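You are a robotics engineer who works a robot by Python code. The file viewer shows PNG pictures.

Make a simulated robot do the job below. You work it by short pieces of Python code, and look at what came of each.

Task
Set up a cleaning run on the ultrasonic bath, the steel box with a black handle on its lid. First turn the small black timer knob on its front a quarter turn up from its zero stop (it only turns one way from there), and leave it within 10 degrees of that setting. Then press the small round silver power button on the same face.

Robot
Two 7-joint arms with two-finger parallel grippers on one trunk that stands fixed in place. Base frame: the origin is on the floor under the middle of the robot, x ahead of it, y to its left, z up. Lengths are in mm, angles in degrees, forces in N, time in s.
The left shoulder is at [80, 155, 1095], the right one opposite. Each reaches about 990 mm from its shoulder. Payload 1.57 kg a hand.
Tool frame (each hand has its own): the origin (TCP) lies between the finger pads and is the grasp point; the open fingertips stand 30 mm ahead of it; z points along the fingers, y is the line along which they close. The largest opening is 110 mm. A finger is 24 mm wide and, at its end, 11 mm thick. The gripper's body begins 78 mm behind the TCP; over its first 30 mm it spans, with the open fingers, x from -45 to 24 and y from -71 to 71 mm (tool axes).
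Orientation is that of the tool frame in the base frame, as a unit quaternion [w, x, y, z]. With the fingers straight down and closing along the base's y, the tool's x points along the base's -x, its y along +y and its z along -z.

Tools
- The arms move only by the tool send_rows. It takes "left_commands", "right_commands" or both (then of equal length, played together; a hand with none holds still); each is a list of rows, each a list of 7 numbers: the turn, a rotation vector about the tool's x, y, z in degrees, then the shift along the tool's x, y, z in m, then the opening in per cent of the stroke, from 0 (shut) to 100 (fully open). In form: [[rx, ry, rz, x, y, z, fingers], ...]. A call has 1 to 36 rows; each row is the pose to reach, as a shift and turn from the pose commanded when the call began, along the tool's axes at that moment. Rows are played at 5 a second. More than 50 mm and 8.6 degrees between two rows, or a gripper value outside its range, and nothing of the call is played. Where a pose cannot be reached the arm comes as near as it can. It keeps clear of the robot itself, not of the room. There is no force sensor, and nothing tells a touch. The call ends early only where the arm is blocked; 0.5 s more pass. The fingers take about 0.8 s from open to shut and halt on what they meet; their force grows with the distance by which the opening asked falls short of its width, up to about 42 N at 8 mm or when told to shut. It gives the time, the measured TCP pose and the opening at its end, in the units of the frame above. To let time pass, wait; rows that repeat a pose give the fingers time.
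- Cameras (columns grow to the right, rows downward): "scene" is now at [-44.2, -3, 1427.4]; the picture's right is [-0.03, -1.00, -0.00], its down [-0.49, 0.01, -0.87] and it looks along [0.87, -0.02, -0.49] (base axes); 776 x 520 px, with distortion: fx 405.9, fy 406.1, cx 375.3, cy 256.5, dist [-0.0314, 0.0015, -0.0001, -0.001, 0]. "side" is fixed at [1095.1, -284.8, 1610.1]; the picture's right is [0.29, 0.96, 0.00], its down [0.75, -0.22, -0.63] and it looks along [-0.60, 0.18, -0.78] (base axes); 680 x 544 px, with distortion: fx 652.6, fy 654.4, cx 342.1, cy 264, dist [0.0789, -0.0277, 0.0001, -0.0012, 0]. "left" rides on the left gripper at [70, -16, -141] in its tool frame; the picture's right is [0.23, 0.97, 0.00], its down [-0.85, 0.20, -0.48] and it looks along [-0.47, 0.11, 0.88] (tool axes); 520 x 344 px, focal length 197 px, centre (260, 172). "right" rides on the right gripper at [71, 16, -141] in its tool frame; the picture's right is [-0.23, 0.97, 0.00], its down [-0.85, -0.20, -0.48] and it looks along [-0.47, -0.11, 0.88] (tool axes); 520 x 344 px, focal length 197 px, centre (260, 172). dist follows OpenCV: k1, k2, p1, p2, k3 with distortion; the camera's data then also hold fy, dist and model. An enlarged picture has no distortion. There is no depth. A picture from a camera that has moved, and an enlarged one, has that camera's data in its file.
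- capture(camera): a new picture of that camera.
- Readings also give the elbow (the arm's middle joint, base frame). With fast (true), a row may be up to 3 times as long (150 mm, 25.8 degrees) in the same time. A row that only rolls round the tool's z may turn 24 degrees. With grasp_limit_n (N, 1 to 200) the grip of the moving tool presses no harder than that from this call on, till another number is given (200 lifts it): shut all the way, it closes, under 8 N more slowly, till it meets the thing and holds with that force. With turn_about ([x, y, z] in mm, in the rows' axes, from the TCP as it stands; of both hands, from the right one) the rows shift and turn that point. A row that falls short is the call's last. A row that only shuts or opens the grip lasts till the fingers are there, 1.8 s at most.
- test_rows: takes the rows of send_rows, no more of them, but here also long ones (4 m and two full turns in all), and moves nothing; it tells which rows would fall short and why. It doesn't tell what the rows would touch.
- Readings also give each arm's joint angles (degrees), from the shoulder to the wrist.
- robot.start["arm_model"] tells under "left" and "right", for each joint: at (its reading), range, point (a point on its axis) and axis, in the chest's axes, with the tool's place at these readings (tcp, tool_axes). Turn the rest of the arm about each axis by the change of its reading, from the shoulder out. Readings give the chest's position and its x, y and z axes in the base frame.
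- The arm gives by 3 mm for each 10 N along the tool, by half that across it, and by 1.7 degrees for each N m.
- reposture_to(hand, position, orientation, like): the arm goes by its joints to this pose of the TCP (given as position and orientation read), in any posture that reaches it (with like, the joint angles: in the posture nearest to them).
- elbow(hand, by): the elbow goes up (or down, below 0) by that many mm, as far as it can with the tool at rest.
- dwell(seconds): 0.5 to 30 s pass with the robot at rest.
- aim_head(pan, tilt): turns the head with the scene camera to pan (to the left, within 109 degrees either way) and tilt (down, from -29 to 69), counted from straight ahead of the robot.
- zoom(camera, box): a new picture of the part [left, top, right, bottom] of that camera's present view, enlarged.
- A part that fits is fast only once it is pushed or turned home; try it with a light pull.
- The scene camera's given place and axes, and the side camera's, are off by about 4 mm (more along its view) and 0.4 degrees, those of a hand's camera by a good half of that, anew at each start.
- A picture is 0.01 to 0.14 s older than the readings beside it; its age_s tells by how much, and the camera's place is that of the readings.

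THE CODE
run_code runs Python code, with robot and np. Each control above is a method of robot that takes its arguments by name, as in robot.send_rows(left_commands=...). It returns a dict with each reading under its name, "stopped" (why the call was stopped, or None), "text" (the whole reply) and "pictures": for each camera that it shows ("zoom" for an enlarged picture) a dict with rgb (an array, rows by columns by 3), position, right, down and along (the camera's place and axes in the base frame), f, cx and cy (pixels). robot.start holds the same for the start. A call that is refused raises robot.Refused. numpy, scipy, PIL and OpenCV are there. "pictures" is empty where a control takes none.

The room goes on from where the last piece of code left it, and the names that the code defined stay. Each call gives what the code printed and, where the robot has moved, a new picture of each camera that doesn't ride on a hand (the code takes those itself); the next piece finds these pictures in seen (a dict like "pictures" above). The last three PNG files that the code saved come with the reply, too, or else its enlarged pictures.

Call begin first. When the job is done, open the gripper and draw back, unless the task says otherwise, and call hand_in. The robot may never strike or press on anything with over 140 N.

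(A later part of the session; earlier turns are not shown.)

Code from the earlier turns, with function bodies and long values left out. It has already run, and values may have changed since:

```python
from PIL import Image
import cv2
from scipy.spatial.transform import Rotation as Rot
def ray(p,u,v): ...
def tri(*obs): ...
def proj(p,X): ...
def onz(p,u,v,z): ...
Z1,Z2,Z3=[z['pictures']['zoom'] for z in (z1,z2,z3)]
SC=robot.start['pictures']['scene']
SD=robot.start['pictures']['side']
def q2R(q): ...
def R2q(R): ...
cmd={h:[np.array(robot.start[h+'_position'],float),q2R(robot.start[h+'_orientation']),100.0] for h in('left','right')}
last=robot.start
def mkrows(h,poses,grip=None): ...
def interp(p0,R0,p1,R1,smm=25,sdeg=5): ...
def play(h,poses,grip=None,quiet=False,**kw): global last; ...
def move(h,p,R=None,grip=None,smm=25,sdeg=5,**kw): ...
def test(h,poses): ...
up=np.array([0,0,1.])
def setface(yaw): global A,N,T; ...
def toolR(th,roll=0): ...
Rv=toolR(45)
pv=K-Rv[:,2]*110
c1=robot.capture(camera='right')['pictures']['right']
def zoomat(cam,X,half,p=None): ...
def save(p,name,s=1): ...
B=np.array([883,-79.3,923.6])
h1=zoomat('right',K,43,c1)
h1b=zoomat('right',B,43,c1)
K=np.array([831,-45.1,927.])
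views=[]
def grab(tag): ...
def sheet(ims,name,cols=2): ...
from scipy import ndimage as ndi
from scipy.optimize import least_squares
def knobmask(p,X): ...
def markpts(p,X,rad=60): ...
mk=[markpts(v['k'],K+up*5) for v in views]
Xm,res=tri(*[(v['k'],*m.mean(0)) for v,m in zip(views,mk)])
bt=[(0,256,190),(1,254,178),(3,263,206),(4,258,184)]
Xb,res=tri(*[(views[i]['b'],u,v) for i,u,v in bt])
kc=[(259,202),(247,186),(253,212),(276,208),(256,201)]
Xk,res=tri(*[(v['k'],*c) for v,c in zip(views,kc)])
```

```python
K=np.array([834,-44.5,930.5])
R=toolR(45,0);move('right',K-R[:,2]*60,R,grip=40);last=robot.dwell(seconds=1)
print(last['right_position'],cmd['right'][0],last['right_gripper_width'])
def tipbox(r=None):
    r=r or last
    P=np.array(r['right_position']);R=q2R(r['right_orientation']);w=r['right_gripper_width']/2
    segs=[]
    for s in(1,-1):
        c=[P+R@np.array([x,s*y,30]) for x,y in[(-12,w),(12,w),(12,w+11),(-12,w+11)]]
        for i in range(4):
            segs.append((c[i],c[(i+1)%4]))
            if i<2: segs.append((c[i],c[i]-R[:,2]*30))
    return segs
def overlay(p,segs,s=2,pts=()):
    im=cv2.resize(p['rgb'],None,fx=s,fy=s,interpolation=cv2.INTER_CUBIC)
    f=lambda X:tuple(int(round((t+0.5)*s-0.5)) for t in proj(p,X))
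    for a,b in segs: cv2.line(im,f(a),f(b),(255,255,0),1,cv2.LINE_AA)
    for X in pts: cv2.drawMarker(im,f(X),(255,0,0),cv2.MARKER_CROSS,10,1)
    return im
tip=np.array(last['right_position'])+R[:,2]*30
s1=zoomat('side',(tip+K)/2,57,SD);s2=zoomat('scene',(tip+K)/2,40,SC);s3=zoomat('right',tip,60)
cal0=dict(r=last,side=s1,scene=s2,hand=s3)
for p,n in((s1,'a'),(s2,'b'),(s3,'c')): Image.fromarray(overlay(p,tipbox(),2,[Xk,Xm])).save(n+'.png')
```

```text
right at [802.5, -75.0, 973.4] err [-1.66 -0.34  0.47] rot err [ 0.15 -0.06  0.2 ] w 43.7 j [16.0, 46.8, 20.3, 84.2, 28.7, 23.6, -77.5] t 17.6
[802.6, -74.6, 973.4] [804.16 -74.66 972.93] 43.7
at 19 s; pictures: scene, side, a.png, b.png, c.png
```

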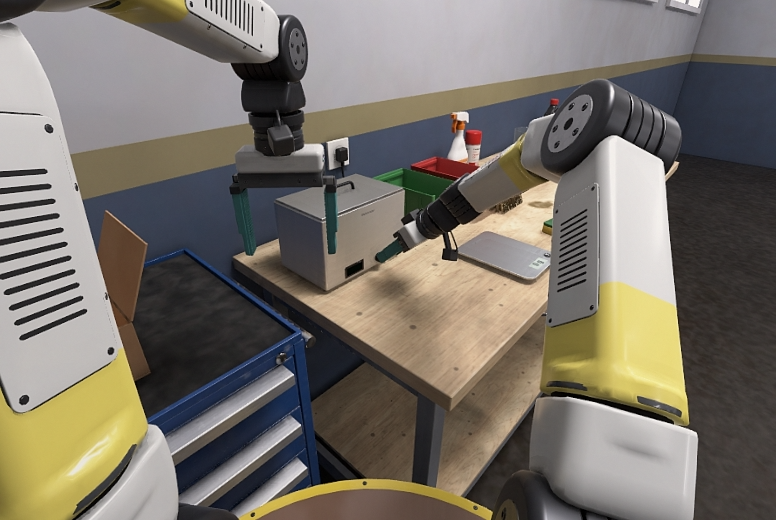

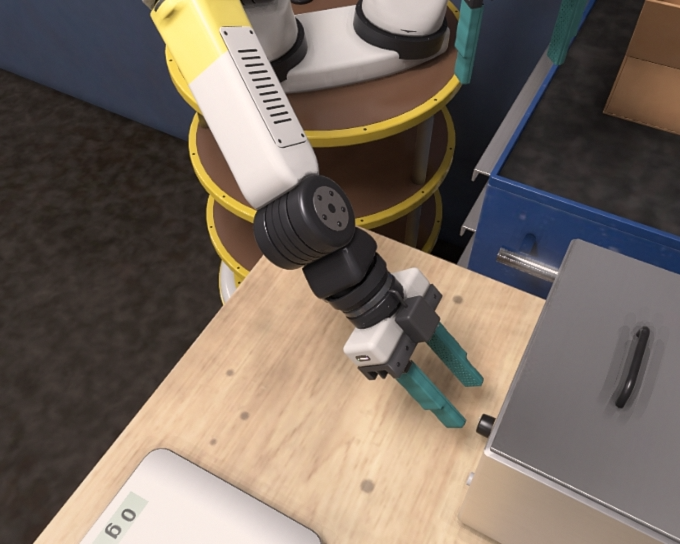

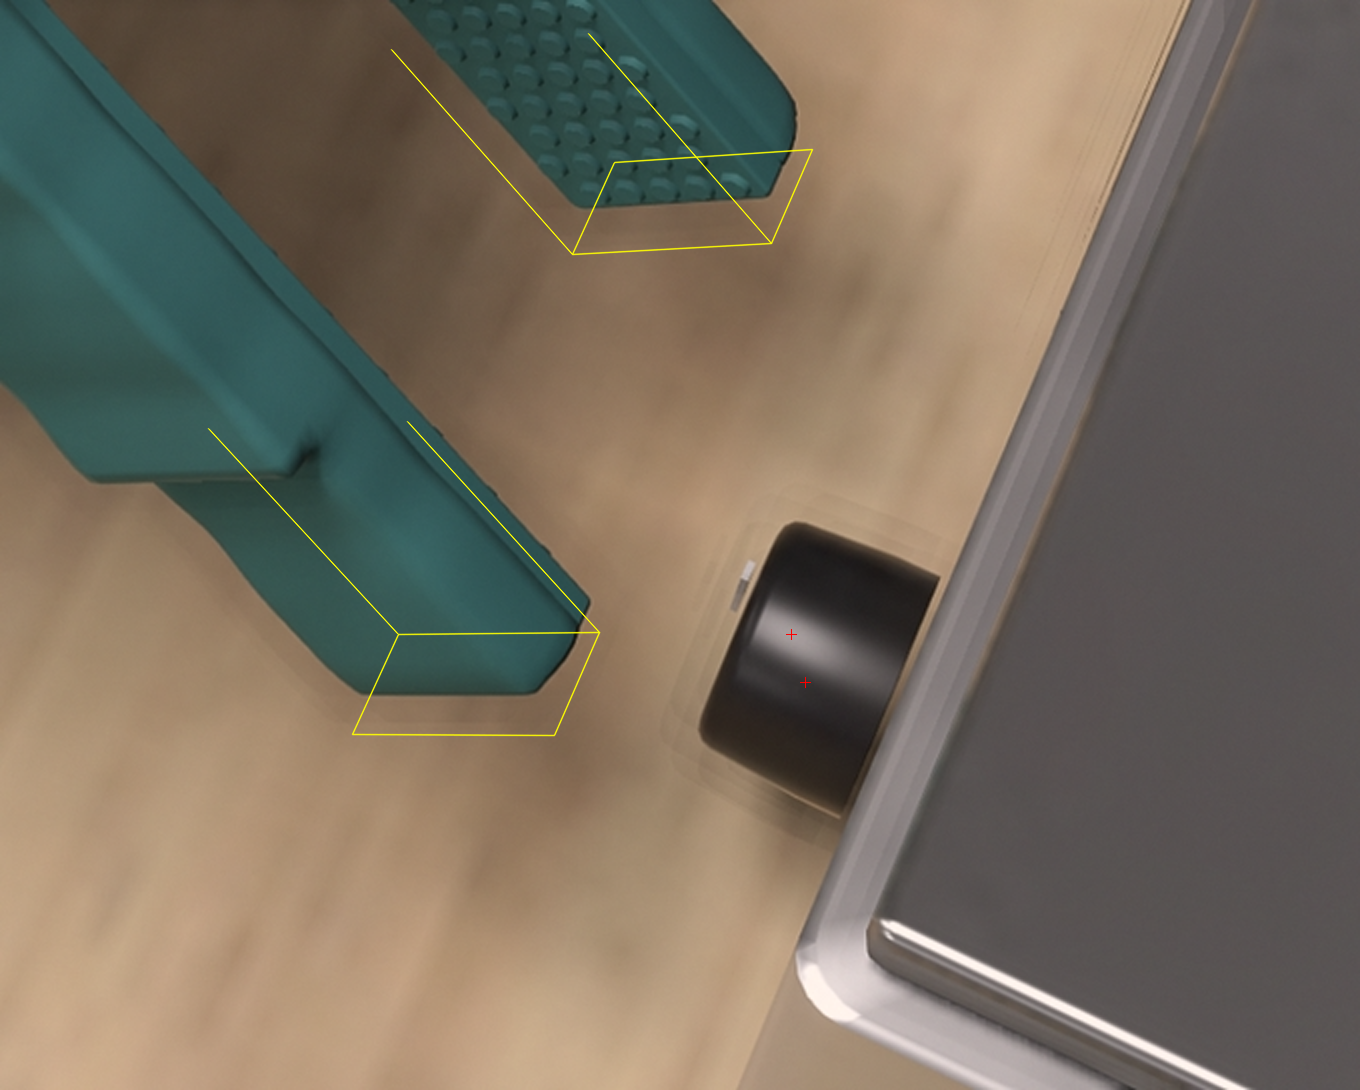

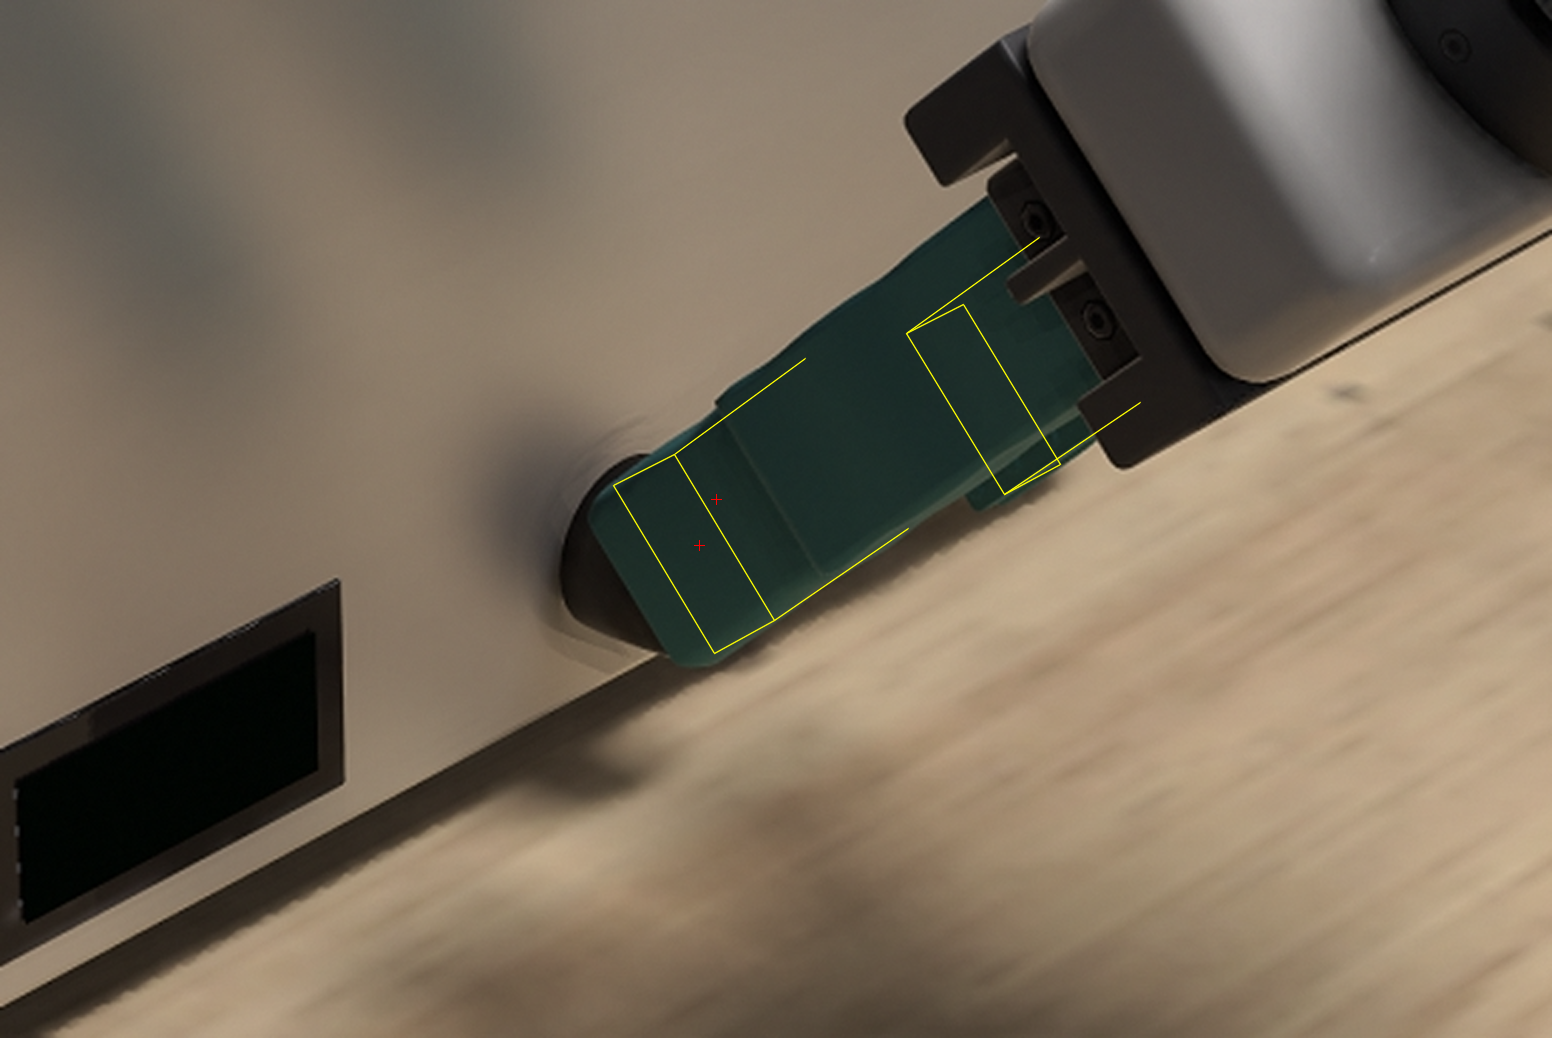

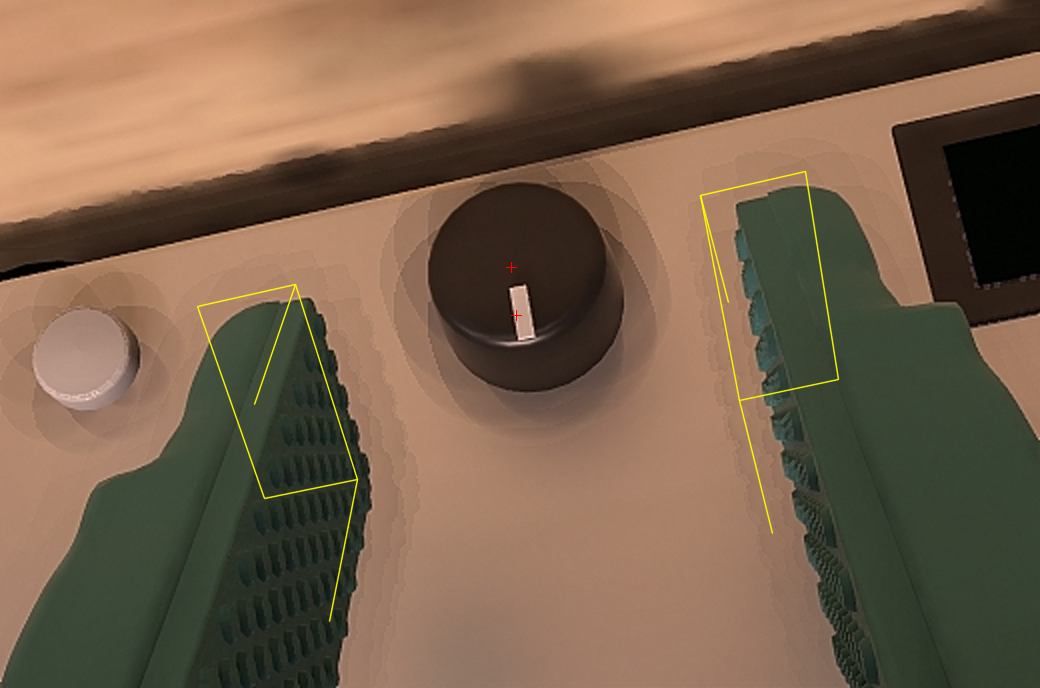

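```python
def half(u,v): return (u+0.5)/2-0.5,(v+0.5)/2-0.5
def corr(p,d,w):
    # d: shift, w: rotvec (deg) in camera axes
    C=np.column_stack([p['right'],p['down'],p['along']]);U,_,Vt=np.linalg.svd(C);C=U@Vt
    C2=C@Rot.from_rotvec(np.radians(w)).as_matrix()
    q=dict(p);q['position']=p['position']+C@d;q['right'],q['down'],q['along']=C2.T
    return q
m0=markpts(s3,Xm).mean(0);ms=(half(742,585))
obs=[] # (cam, pic, viewidx, name, uv, sigma_px)
for i,(v,m,c) in enumerate(zip(views,mk,kc)):
    obs+= [('h',v['k'],i,'m',m.mean(0),0.7),('h',v['k'],i,'k',c,2)]
for i,u,v in bt: obs.append(('h',views[i]['b'],i,'b',(u,v),1.5))
obs+=[('h',s3,5,'m',m0,0.7),('h',s3,5,'k',half(517,263),2),('h',s3,5,'b',half(83,354),1.5)]
obs+=[('sd',s1,5,'m',ms,2),('sd',s1,5,'k',half(738,625),3),('sd',Z2,None,'b',(256,385),2),('sc',Z1,None,'m',(466,251),1),('sc',Z1,None,'k',(463,264),2),('sc',Z1,None,'b',(539,217),1.5)]
obs+=[('sd',s1,5,(1,1),half(576,208),2),('sd',s1,5,(-1,1),half(771,196),2),('sd',s1,5,(-1,-1),half(591,600),2),
      ('h',s3,5,(1,1),half(736,202),1.5),('h',s3,5,(1,-1),half(312,296),1.5),('h',s3,5,(-1,-1),half(368,480),3)]
r0=cal0['r'];P0=np.array(r0['right_position']);R0=q2R(r0['right_orientation']);w0=r0['right_gripper_width']/2
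def unpack(x):
    return dict(h=x[0:6],sd=x[6:12],sc=x[12:18],m=x[18:21],k=x[21:24],b=x[24:27],f=x[27:30],n=x[30:].reshape(-1,6))
def resid(x):
    s=unpack(x);r=[]
    for cam,p,i,name,uv,sg in obs:
        c=s[cam].copy()
        if isinstance(name,str):
            X=s[name]
            if cam=='h': c=c+s['n'][i]
        else:
            X=P0+R0@np.array([name[0]*s['f'][0],name[1]*(w0+s['f'][1]),s['f'][2]])
        r+=list((proj(corr(p,c[:3],c[3:]),X)-uv)/sg)
    r+=list(s['h']/[2.4,2.4,2.4,.24,.24,.24])+list(s['sd']/[4,4,6,.4,.4,.4])+list(s['sc']/[4,4,6,.4,.4,.4])
    r+=list((s['f']-[11.5,1,30])/[1,1,.7])+list((s['n']/[.5,.5,.5,.12,.12,.12]).ravel())
    return np.array(r)
x0=np.r_[np.zeros(18),Xm,Xk,Xb,11.5,1,30,np.zeros(36)]
sol=least_squares(resid,x0);S=unpack(sol.x);sd_=unpack(np.sqrt(np.diag(np.linalg.inv(sol.jac.T@sol.jac))))
for k in 'h sd sc m k b f'.split(): print(k,S[k],'+-',sd_[k])
print(S['n']);print(sol.cost,resid(sol.x)[:2*len(obs)].round(1))
fix=lambda p,c:corr(p,S[c][:3],S[c][3:])
for nm,o in dict(TR=[(Z3,565,130),(Z2,322,283)],lTR=[(Z3,560,123),(Z2,343,266)],lTL=[(Z3,299,222),(SD,576,239)],BR=[(Z1,585,218),(SD,461,521)],tab=[(SC,451,398),(SD,304,205)]).items():
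    X,e=tri((fix(o[0][0],'sc'),*o[0][1:]),(fix(o[1][0],'sd'),*o[1][1:]));print(nm,X,e,'depth from knob front',(X-S['k'])@A)
print('button',(S['b']-S['k'])@A,(S['b']-S['k'])@T)
```

```text
h [-2.2  -0.55 -0.38  0.05 -0.11  0.01] +- [0.69 0.77 1.6  0.2  0.2  0.21]
sd [-0.29  1.53 -1.01 -0.18  0.01 -0.09] +- [3.13 3.17 4.9  0.24 0.24 0.3 ]
sc [ 1.53 -0.65  0.51  0.14  0.14 -0.06] +- [3.41 3.4  5.85 0.19 0.19 0.38]
m [833.98 -48.8  939.03] +- [0.44 0.42 0.49]
k [835.02 -47.52 931.78] +- [0.52 0.49 0.54]
b [887.31 -82.03 925.55] +- [0.7  0.54 0.61]
f [11.62  1.04 30.35] +- [0.23 0.22 0.57]
[[-0.1  -0.14 -0.11  0.04 -0.04 -0.01]
 [ 0.07 -0.12 -0.02  0.04  0.01  0.01]
 [ 0.41 -0.32 -0.05  0.08  0.09  0.01]
 [ 0.26 -0.02  0.1   0.01  0.06  0.04]
 [-0.02  0.43 -0.02 -0.11 -0.02 -0.01]
 [-0.24  0.06  0.03 -0.02 -0.04 -0.02]]
11.38932616890373 [ 0.2 -0.2 -0.2  0.1  0.5 -0.5 -1.3  1.6  0.3  0.2 -0.2 -1.   0.3  0.8 -0.4 -1.3  0.3  0.1 -0.3  0.1 -0.5  0.2 -0.1 -0.3 -0.1 -0.8 -0.5  0.2 -0.2
 -0.2 -0.3  0.2  0.2  0.4 -0.9  0.4  0.8  0.4  0.6 -0.3  0.4 -0.2 -0.   0.6 -0.5 -0.2  0.4 -0.5 -0.2 -0.2 -0.3  0.3 -0.7  0.  -0.1 -0.2  0.5  0.5]
TR [ 918.25 -105.53 1080.04] [0.3, 0.3] depth from knob front 17.307189537988044
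lTR [ 918.01 -101.54 1085.77] [0.4, 0.4] depth from knob front 19.97636372982346
lTL [ 733.07   82.01 1086.14] [0.9, 0.9] depth from knob front 20.36220542672109
BR [ 919.93 -104.13  907.49] [1.4, 1.4] depth from knob front 19.483183447362244
tab [ 423.85 -143.72  896.4 ] [0.7, 0.7] depth from knob front -357.5928937982244
button 12.250788768487588 61.44238669205143
at 19 s; pictures: none, as the robot has not moved
```

```python
K=S['k'].copy();B=S['b'].copy();setface(45.2)
bias=np.array([-1.7,0.6,0.8])   # measured minus commanded
def gp(roll,depth=13.5,h=3,th=45):
    R=toolR(th,roll);Q=Rot.from_rotvec(A*np.radians(roll)).as_matrix()
    c=K+A*depth+Q@up*h
    return c-R@np.array([-12,0,30.])-bias,R
def markangle(p,Kc=None):
    q=fix(p,'h');pts=markpts(p,K,rad=p['f']/200*16)
    W=[]
    for u,v in pts:
        o,d=ray(q,u,v);X=o+d*((S['m']-o)@A)/(d@A);W.append([(X-K)@T,(X-K)@up])
    W=np.array(W);c=W.mean(0);e=np.linalg.svd(W-c,full_matrices=False)[2][0];e=e*np.sign(e@c)
    return round(float(np.degrees(np.arctan2(*e))),1),round(float(np.degrees(np.arctan2(*c))),1),c
print([markangle(v['k']) for v in views])
def look():
    global last,hh,ss,cc
    hh=zoomat('right',K,50);ss=zoomat('side',K+N*5,57,fix(SD,'sd'));cc=zoomat('scene',K+N*10,45,fix(SC,'sc'))
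    save(hh,'a.png',2);save(ss,'b.png');save(cc,'c.png')
    try: print('mark',markangle(hh))
    except Exception as e: print('no mark',e)
    P=np.array(last['right_position']);R=q2R(last['right_orientation'])
    c=P+R@np.array([-12,0,30.])-K;print('corner rel knob: depth %.1f right %.1f up %.1f'%(c@A,c@T,c@up),'knob in tool',R.T@(K-P))
move('right',*gp(-25,-6),grip=35,smm=10,sdeg=4);last=robot.dwell(seconds=0.5);look()
```

```text
[(-0.2, -0.2, array([-0.02,  7.69])), (-4.3, 0.8, array([0.1 , 7.66])), (0.1, 7.2, array([1.06, 8.45])), (0.6, 3.4, array([0.41, 6.95])), (0.0, -0.7, array([-0.08,  6.35]))]
right at [805.6, -66.6, 945.6] err [-1.25  2.16  0.37] rot err [0.25 0.22 0.13] w 39.1 j [14.9, 47.0, 24.1, 96.6, 21.3, -7.3, -87.3] t 20.4
mark (16.5, 14.1, array([1.31, 5.19]))
corner rel knob: depth -4.9 right -2.3 up 2.6 knob in tool [-13.09  -0.96  35.81]
at 21 s; pictures: scene, side, a.png, b.png, c.png
```

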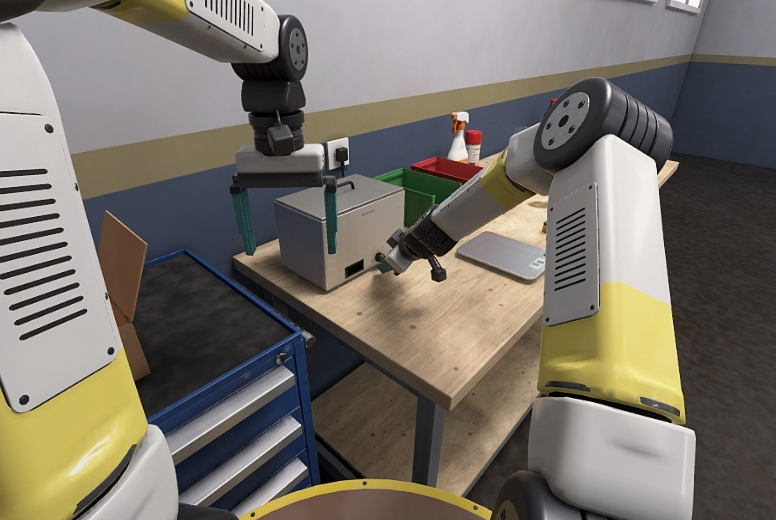

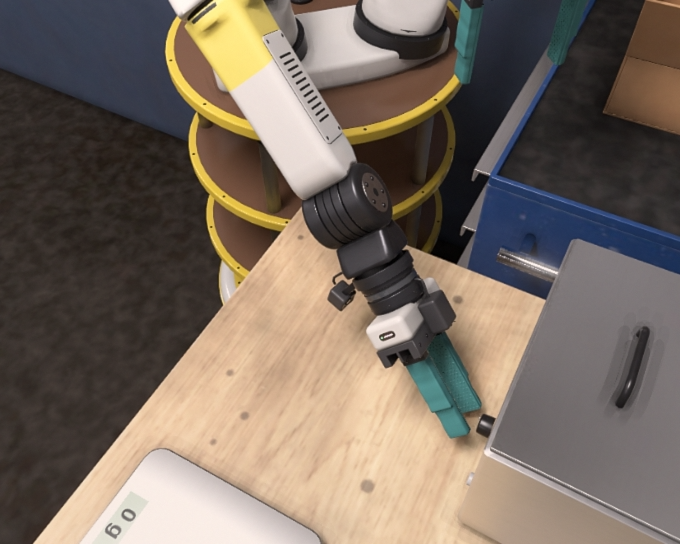

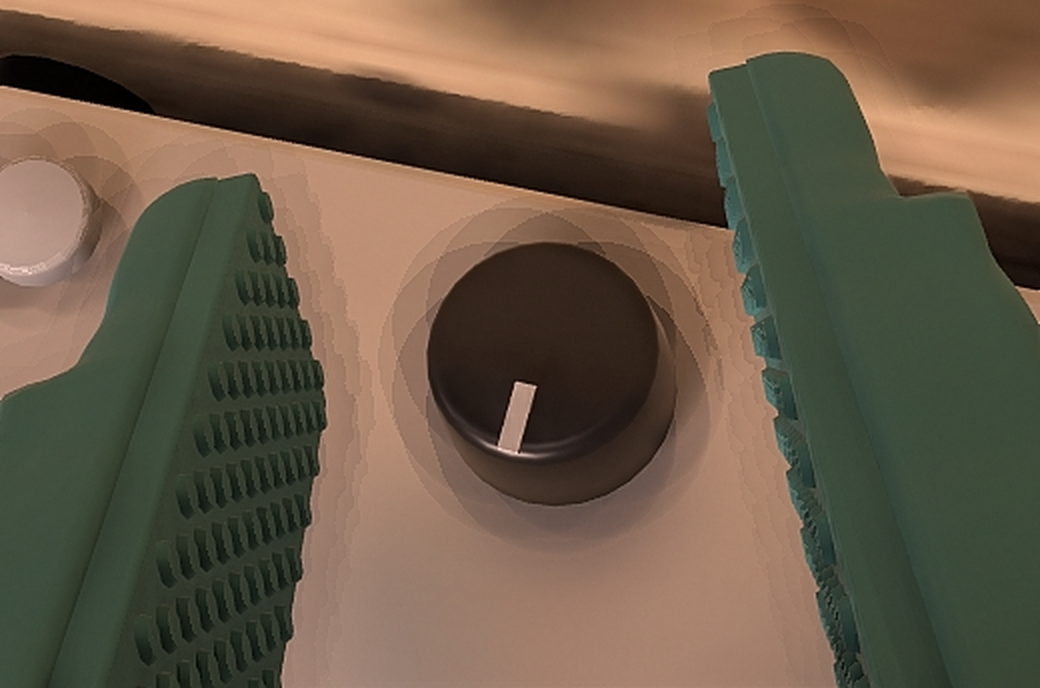

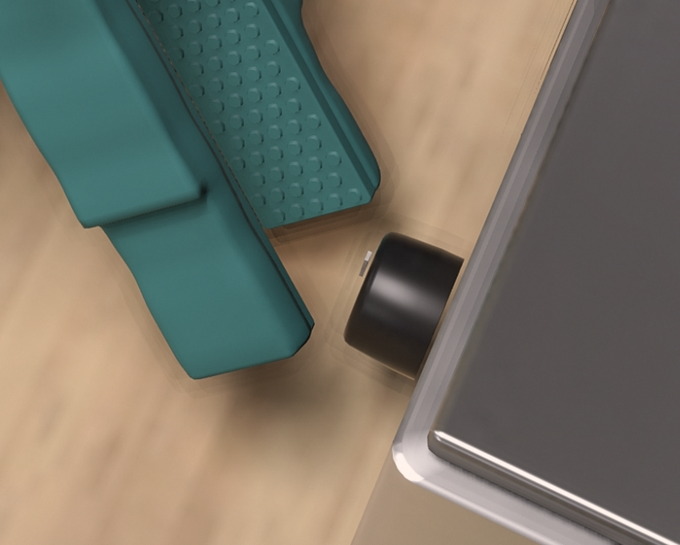

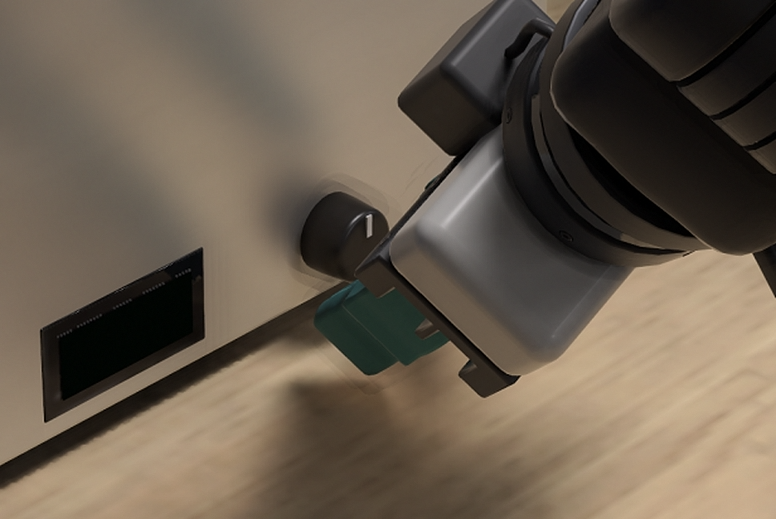

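```python
def markangle(p,cam='h'):
    q=fix(p,cam);s=20 # rectify the knob's front, 20 px per mm
    a=np.arange(-14*s,14*s+1)/s
    X=K+A*((S['m']-K)@A)+a[None,:,None]*T-a[:,None,None]*up
    d=X-q['position'];z=d@q['along']
    mu=(q['cx']+q['f']*(d@q['right'])/z).astype(np.float32);mv=(q['cy']+q['f']*(d@q['down'])/z).astype(np.float32)
    im=cv2.remap(p['rgb'],mu,mv,cv2.INTER_LINEAR);g=im[...,0].astype(float)
    rr=np.hypot(a[None,:],a[:,None]);base=np.median(g[rr<8]);top=np.percentile(g[rr<8.5],98.5)
    m=ndi.binary_opening(g>(base+top)/2,iterations=6);lab,n=ndi.label(m)
    cnt=[((lab==i)&(rr<8.5)).sum() for i in range(1,n+1)];m=lab==1+int(np.argmax(cnt))
    yy,xx=np.nonzero(m);W=np.column_stack([a[xx],-a[yy]]);c=W.mean(0);e=np.linalg.svd(W-c,full_matrices=False)[2][0];e=e*np.sign(e@c)
    global rect;rect=im
    return round(float(np.degrees(np.arctan2(*e))),1),round(float(np.degrees(np.arctan2(*c))),1),c,round(m.sum()/s/s,1)
print([markangle(v['k']) for v in views],markangle(hh))
bias=np.array([-1.4,1.7,0.5])
move('right',*gp(-25,13),smm=5);last=robot.dwell(seconds=0.5);look()
```

```text
[(-0.1, -0.2, array([-0.02,  7.7 ]), np.float64(14.6)), (-0.7, 1.3, array([0.18, 7.55]), np.float64(14.6)), (0.7, 7.3, array([1.09, 8.55]), np.float64(14.8)), (0.4, 3.7, array([0.45, 6.92]), np.float64(14.9)), (0.3, -0.7, array([-0.08,  6.39]), np.float64(14.5))] (-0.2, 8.1, array([1.06, 7.44]), np.float64(14.8))
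right at [819.0, -55.7, 945.8] err [-0.94  0.68  0.27] rot err [0.29 0.13 0.13] w 39.1 j [11.6, 48.0, 21.5, 93.6, 22.6, -5.9, -86.6] t 22.1
mark (-0.3, 3.0, array([0.4 , 7.66]), np.float64(14.7))
corner rel knob: depth 13.1 right -0.4 up 2.6 knob in tool [-1.    0.79 22.52]
at 23 s; pictures: scene, side, a.png, b.png, c.png
```

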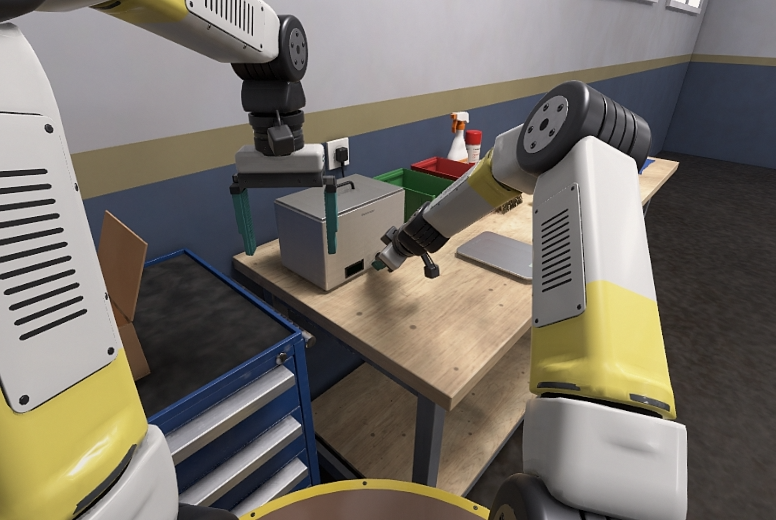

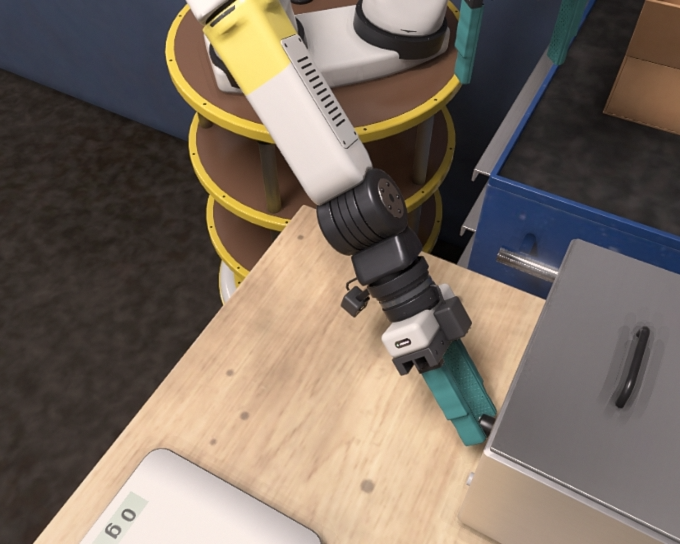

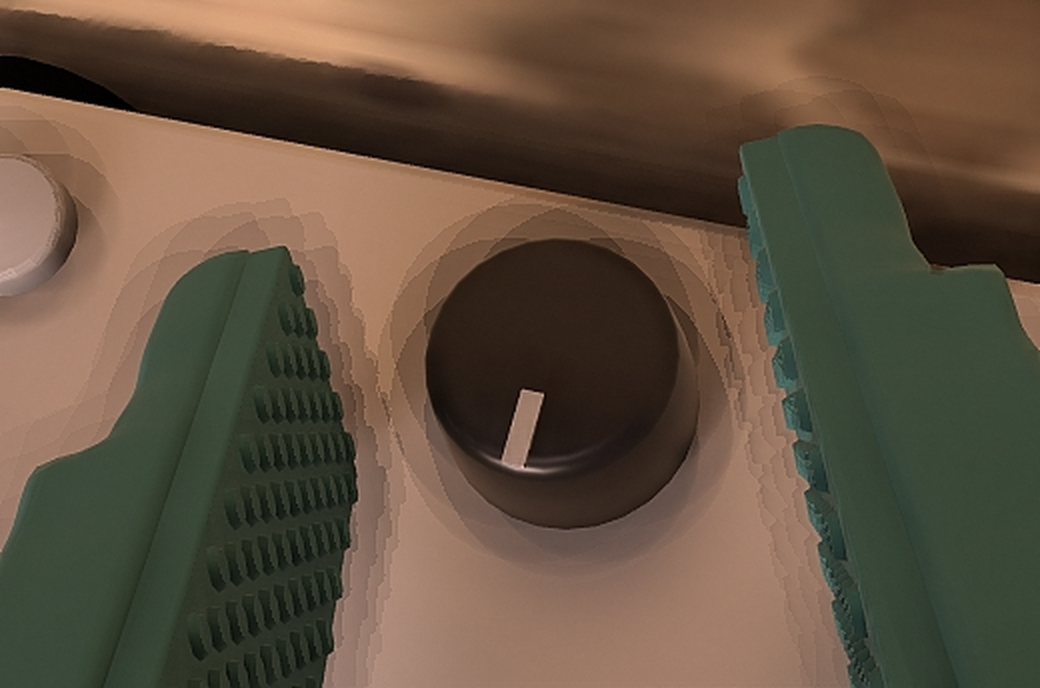

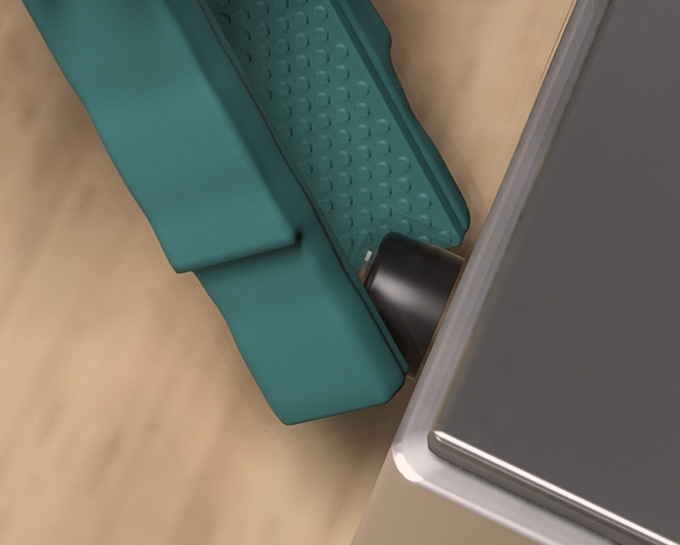

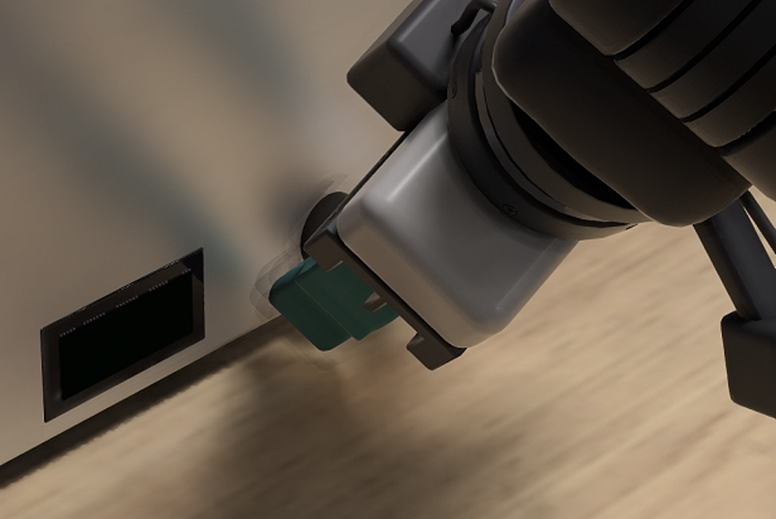

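```python
bias=np.array([-1.3,1.2,0.5])
move('right',*gp(-25,13))
play('right',[gp(-25,13)],grip=0,grasp_limit_n=10);last=robot.dwell(seconds=1.0)
print(last['right_gripper_width'],last['right_position']);print(markangle(zoomat('right',K,50)))
play('right',[gp(r,13) for r in np.arange(-23,-9.9,2.6)]+[gp(-10,13)]);last=robot.dwell(seconds=0.5);look()
```

```text
right at [819.3, -53.2, 946.2] err [-0.54  2.68  0.67] rot err [0.29 0.13 0.13] w 39.1 j [11.4, 48.0, 21.3, 93.5, 22.7, -5.9, -86.6] t 23.1
right at [819.4, -53.2, 945.9] err [-0.44  2.68  0.37] rot err [0.29 0.13 0.13] w 23.3 j [11.6, 48.1, 21.6, 93.6, 22.5, -6.2, -86.6] t 24.9
23.3 [819.4, -53.2, 945.9]
(-0.7, 4.2, array([0.66, 9.08]), np.float64(14.4))
right at [822.5, -56.5, 947.7] err [-0.12  2.14  0.93] rot err [0.02 0.12 0.09] w 23.3 j [12.5, 49.4, 19.7, 85.6, 26.8, 11.7, -81.4] t 27.5
mark (13.8, 27.0, array([3.56, 7.  ]), np.float64(14.8))
corner rel knob: depth 14.5 right -0.4 up 3.3 knob in tool [ 0.63  0.19 22.15]
at 28 s; pictures: scene, side, a.png, b.png, c.png
```

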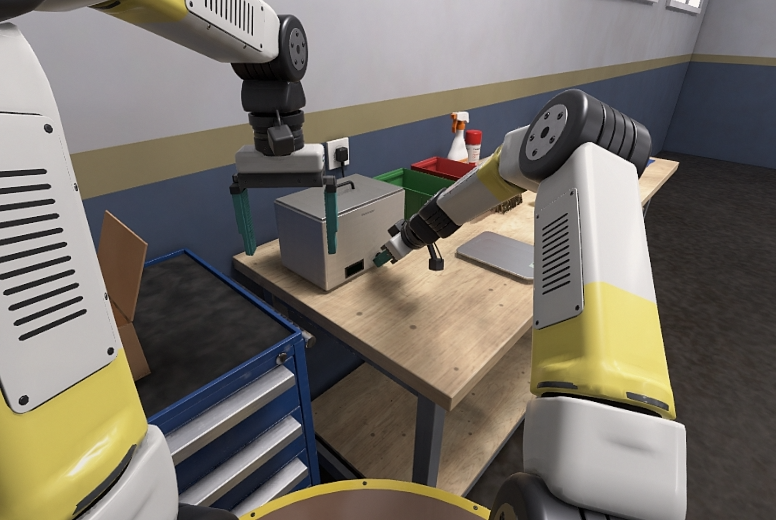

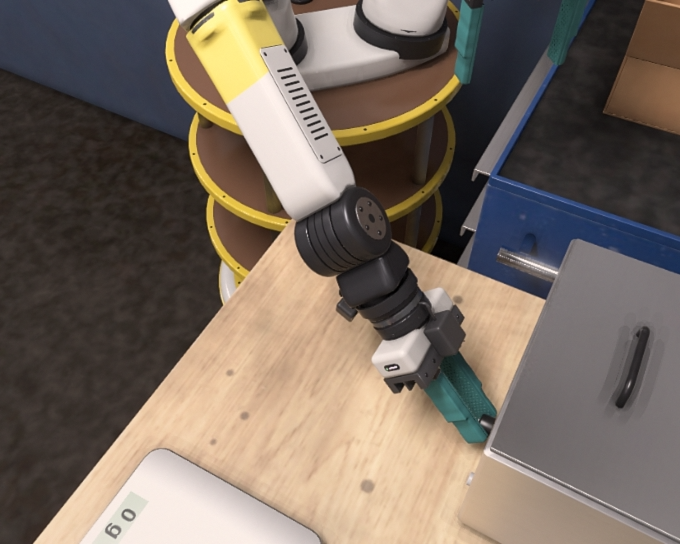

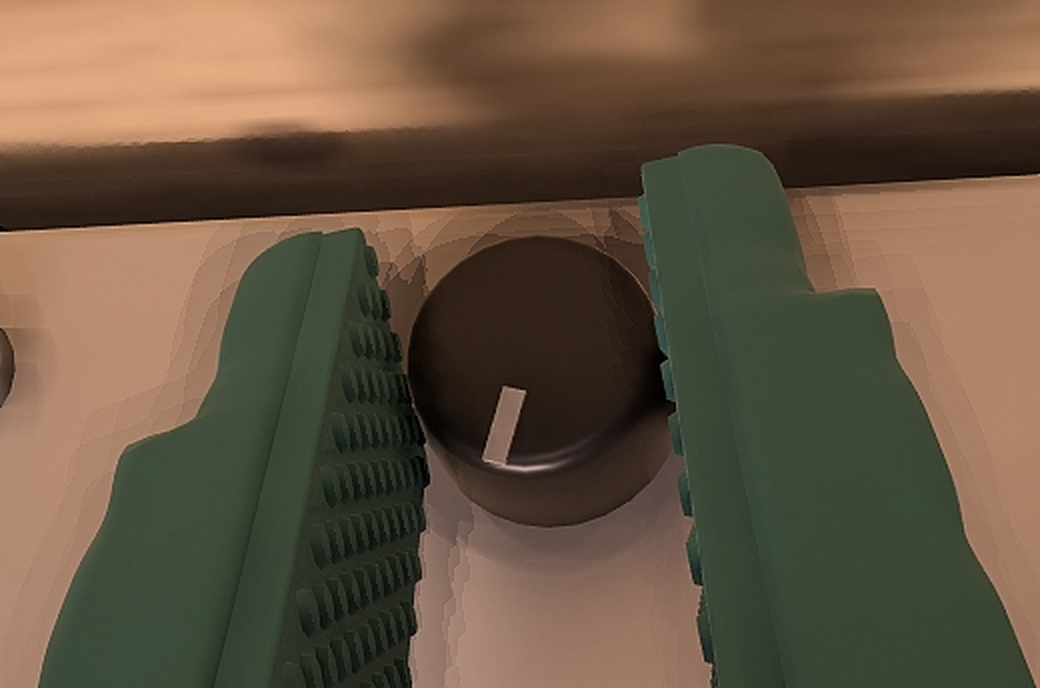

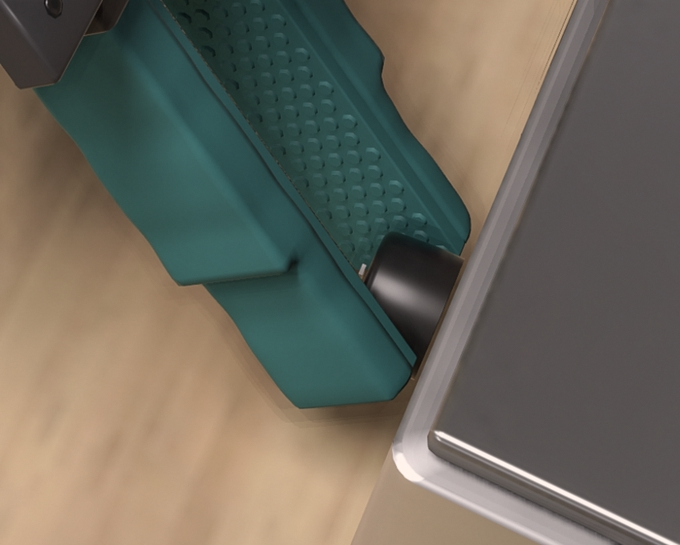

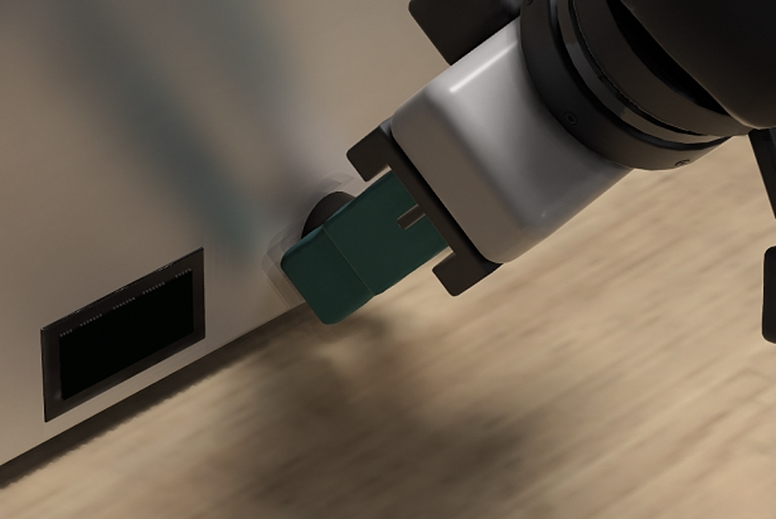

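```python
play('right',[gp(r,13) for r in np.linspace(-10,21,13)[1:]]);last=robot.dwell(seconds=0.5)
print(markangle(zoomat('right',K,50)))
play('right',[gp(21,13)],grip=34);last=robot.dwell(seconds=0.5);look()
```

```text
right at [827.4, -63.3, 946.9] err [-1.15  1.24  0.94] rot err [0.21 0.2  0.3 ] w 23.2 j [13.6, 59.1, 15.4, 62.9, 33.7, 47.7, -66.4] t 30.8
(46.2, 60.7, array([5.21, 2.93]), np.float64(14.8))
right at [828.2, -64.2, 947.2] err [-0.35  0.34  1.24] rot err [-0.02  0.11 -0.07] w 37.4 j [13.6, 59.0, 15.3, 63.1, 33.7, 47.5, -66.4] t 32.2
mark (46.1, 60.7, array([6.51, 3.65]), np.float64(14.9))
corner rel knob: depth 13.3 right 2.2 up 3.6 knob in tool [ 0.3   0.7  23.56]
at 33 s; pictures: scene, side, a.png, b.png, c.png
```

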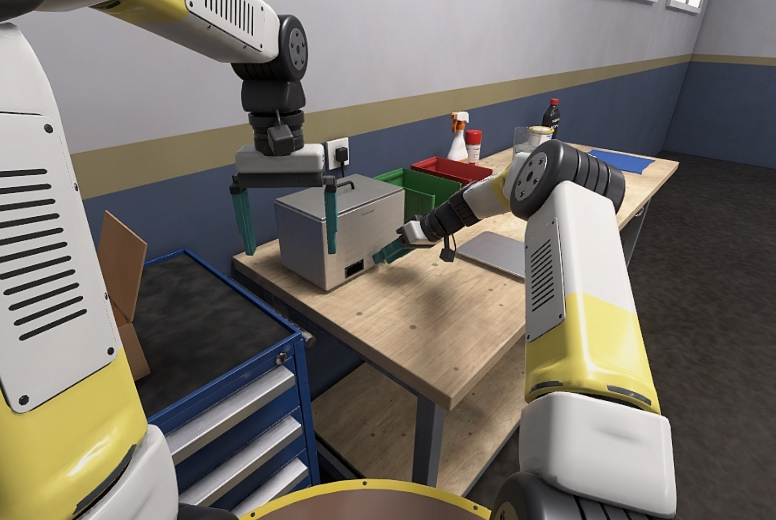

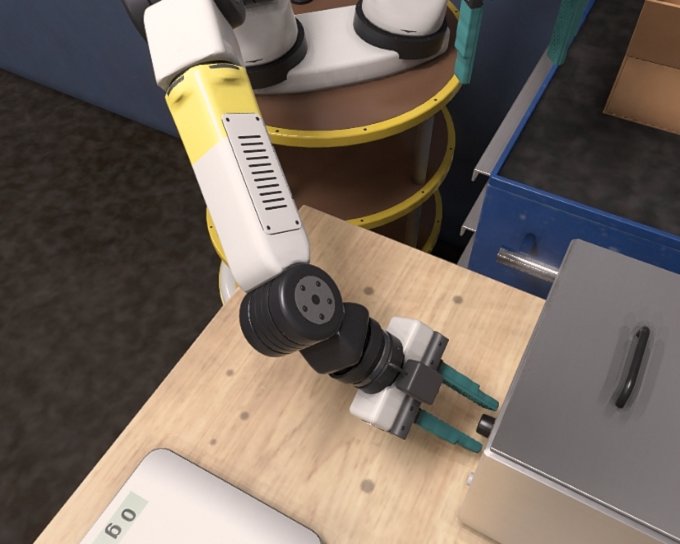

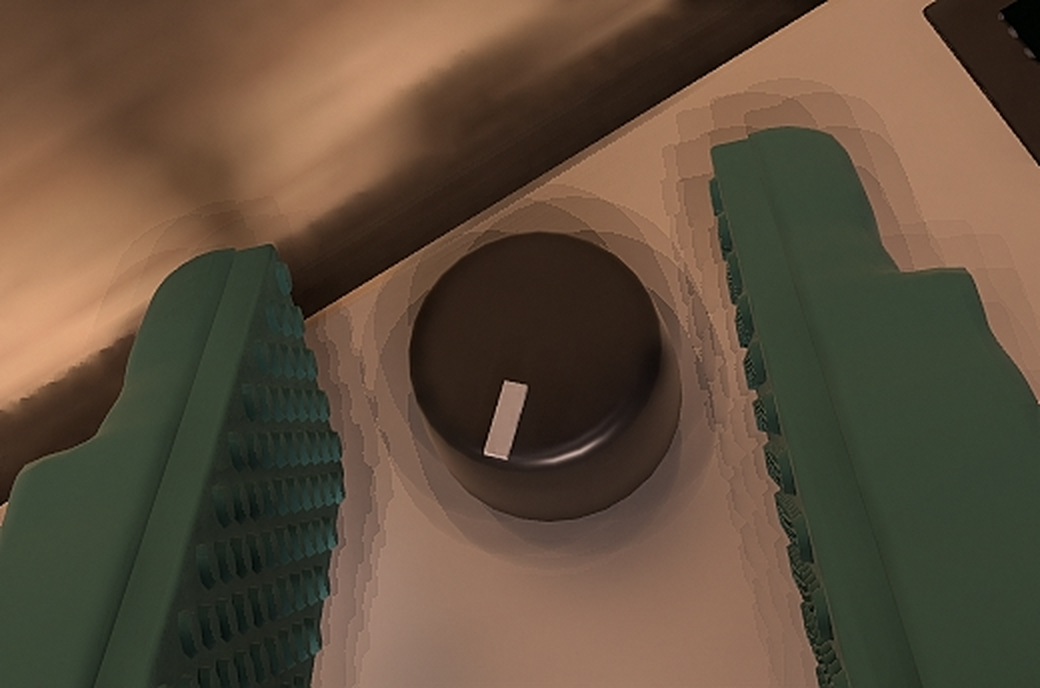

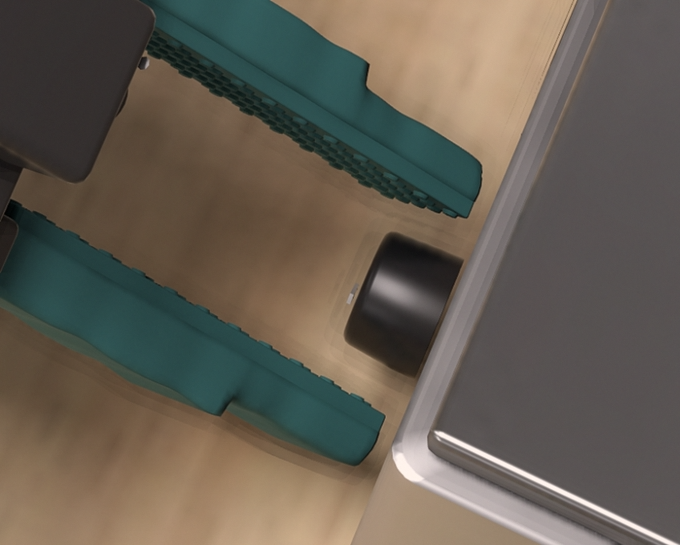

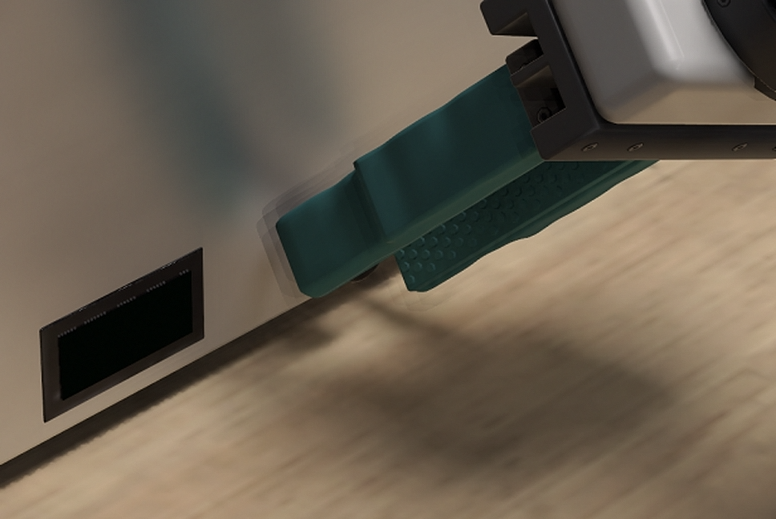

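```python
play('right',[gp(r,11) for r in np.linspace(21,-23,14)[1:]]+[gp(-23,13)]);last=robot.dwell(seconds=0.5)
print('open',markangle(zoomat('right',K,50)))
play('right',[gp(-23,13)],grip=0);last=robot.dwell(seconds=1.0)
a0=markangle(zoomat('right',K,50));print('closed',a0,last['right_gripper_width'])
assert 40<a0[0]<52 and 20<last['right_gripper_width']<27
rend=-23+90-a0[0]
play('right',[gp(r,13) for r in np.linspace(-23,rend,18)[1:]]);last=robot.dwell(seconds=0.5);look()
```

```text
right at [819.8, -55.0, 946.7] err [-0.39  1.24  0.94] rot err [ 0.11  0.07 -0.01] w 37.4 j [11.6, 48.1, 21.3, 92.5, 25.2, -3.7, -88.1] t 35.9
open (46.4, 51.5, array([5.78, 4.6 ]), np.float64(13.7))
right at [818.9, -56.0, 947.0] err [-1.29  0.24  1.24] rot err [0.1  0.16 0.17] w 23.5 j [11.9, 48.1, 21.6, 92.7, 25.1, -3.9, -88.1] t 37.9
closed (44.9, 46.7, array([5.54, 5.22]), np.float64(10.4)) 23.5
right at [828.4, -63.9, 947.1] err [-0.35  0.84  1.25] rot err [0.07 0.19 0.13] w 23.4 j [12.7, 59.2, 13.5, 62.4, 35.7, 49.0, -66.6] t 43.3
mark (91.8, 97.9, array([ 7.41, -1.03]), np.float64(15.6))
corner rel knob: depth 13.3 right 1.9 up 3.5 knob in tool [ 0.22  0.43 23.41]
at 44 s; pictures: scene, side, a.png, b.png, c.png
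```

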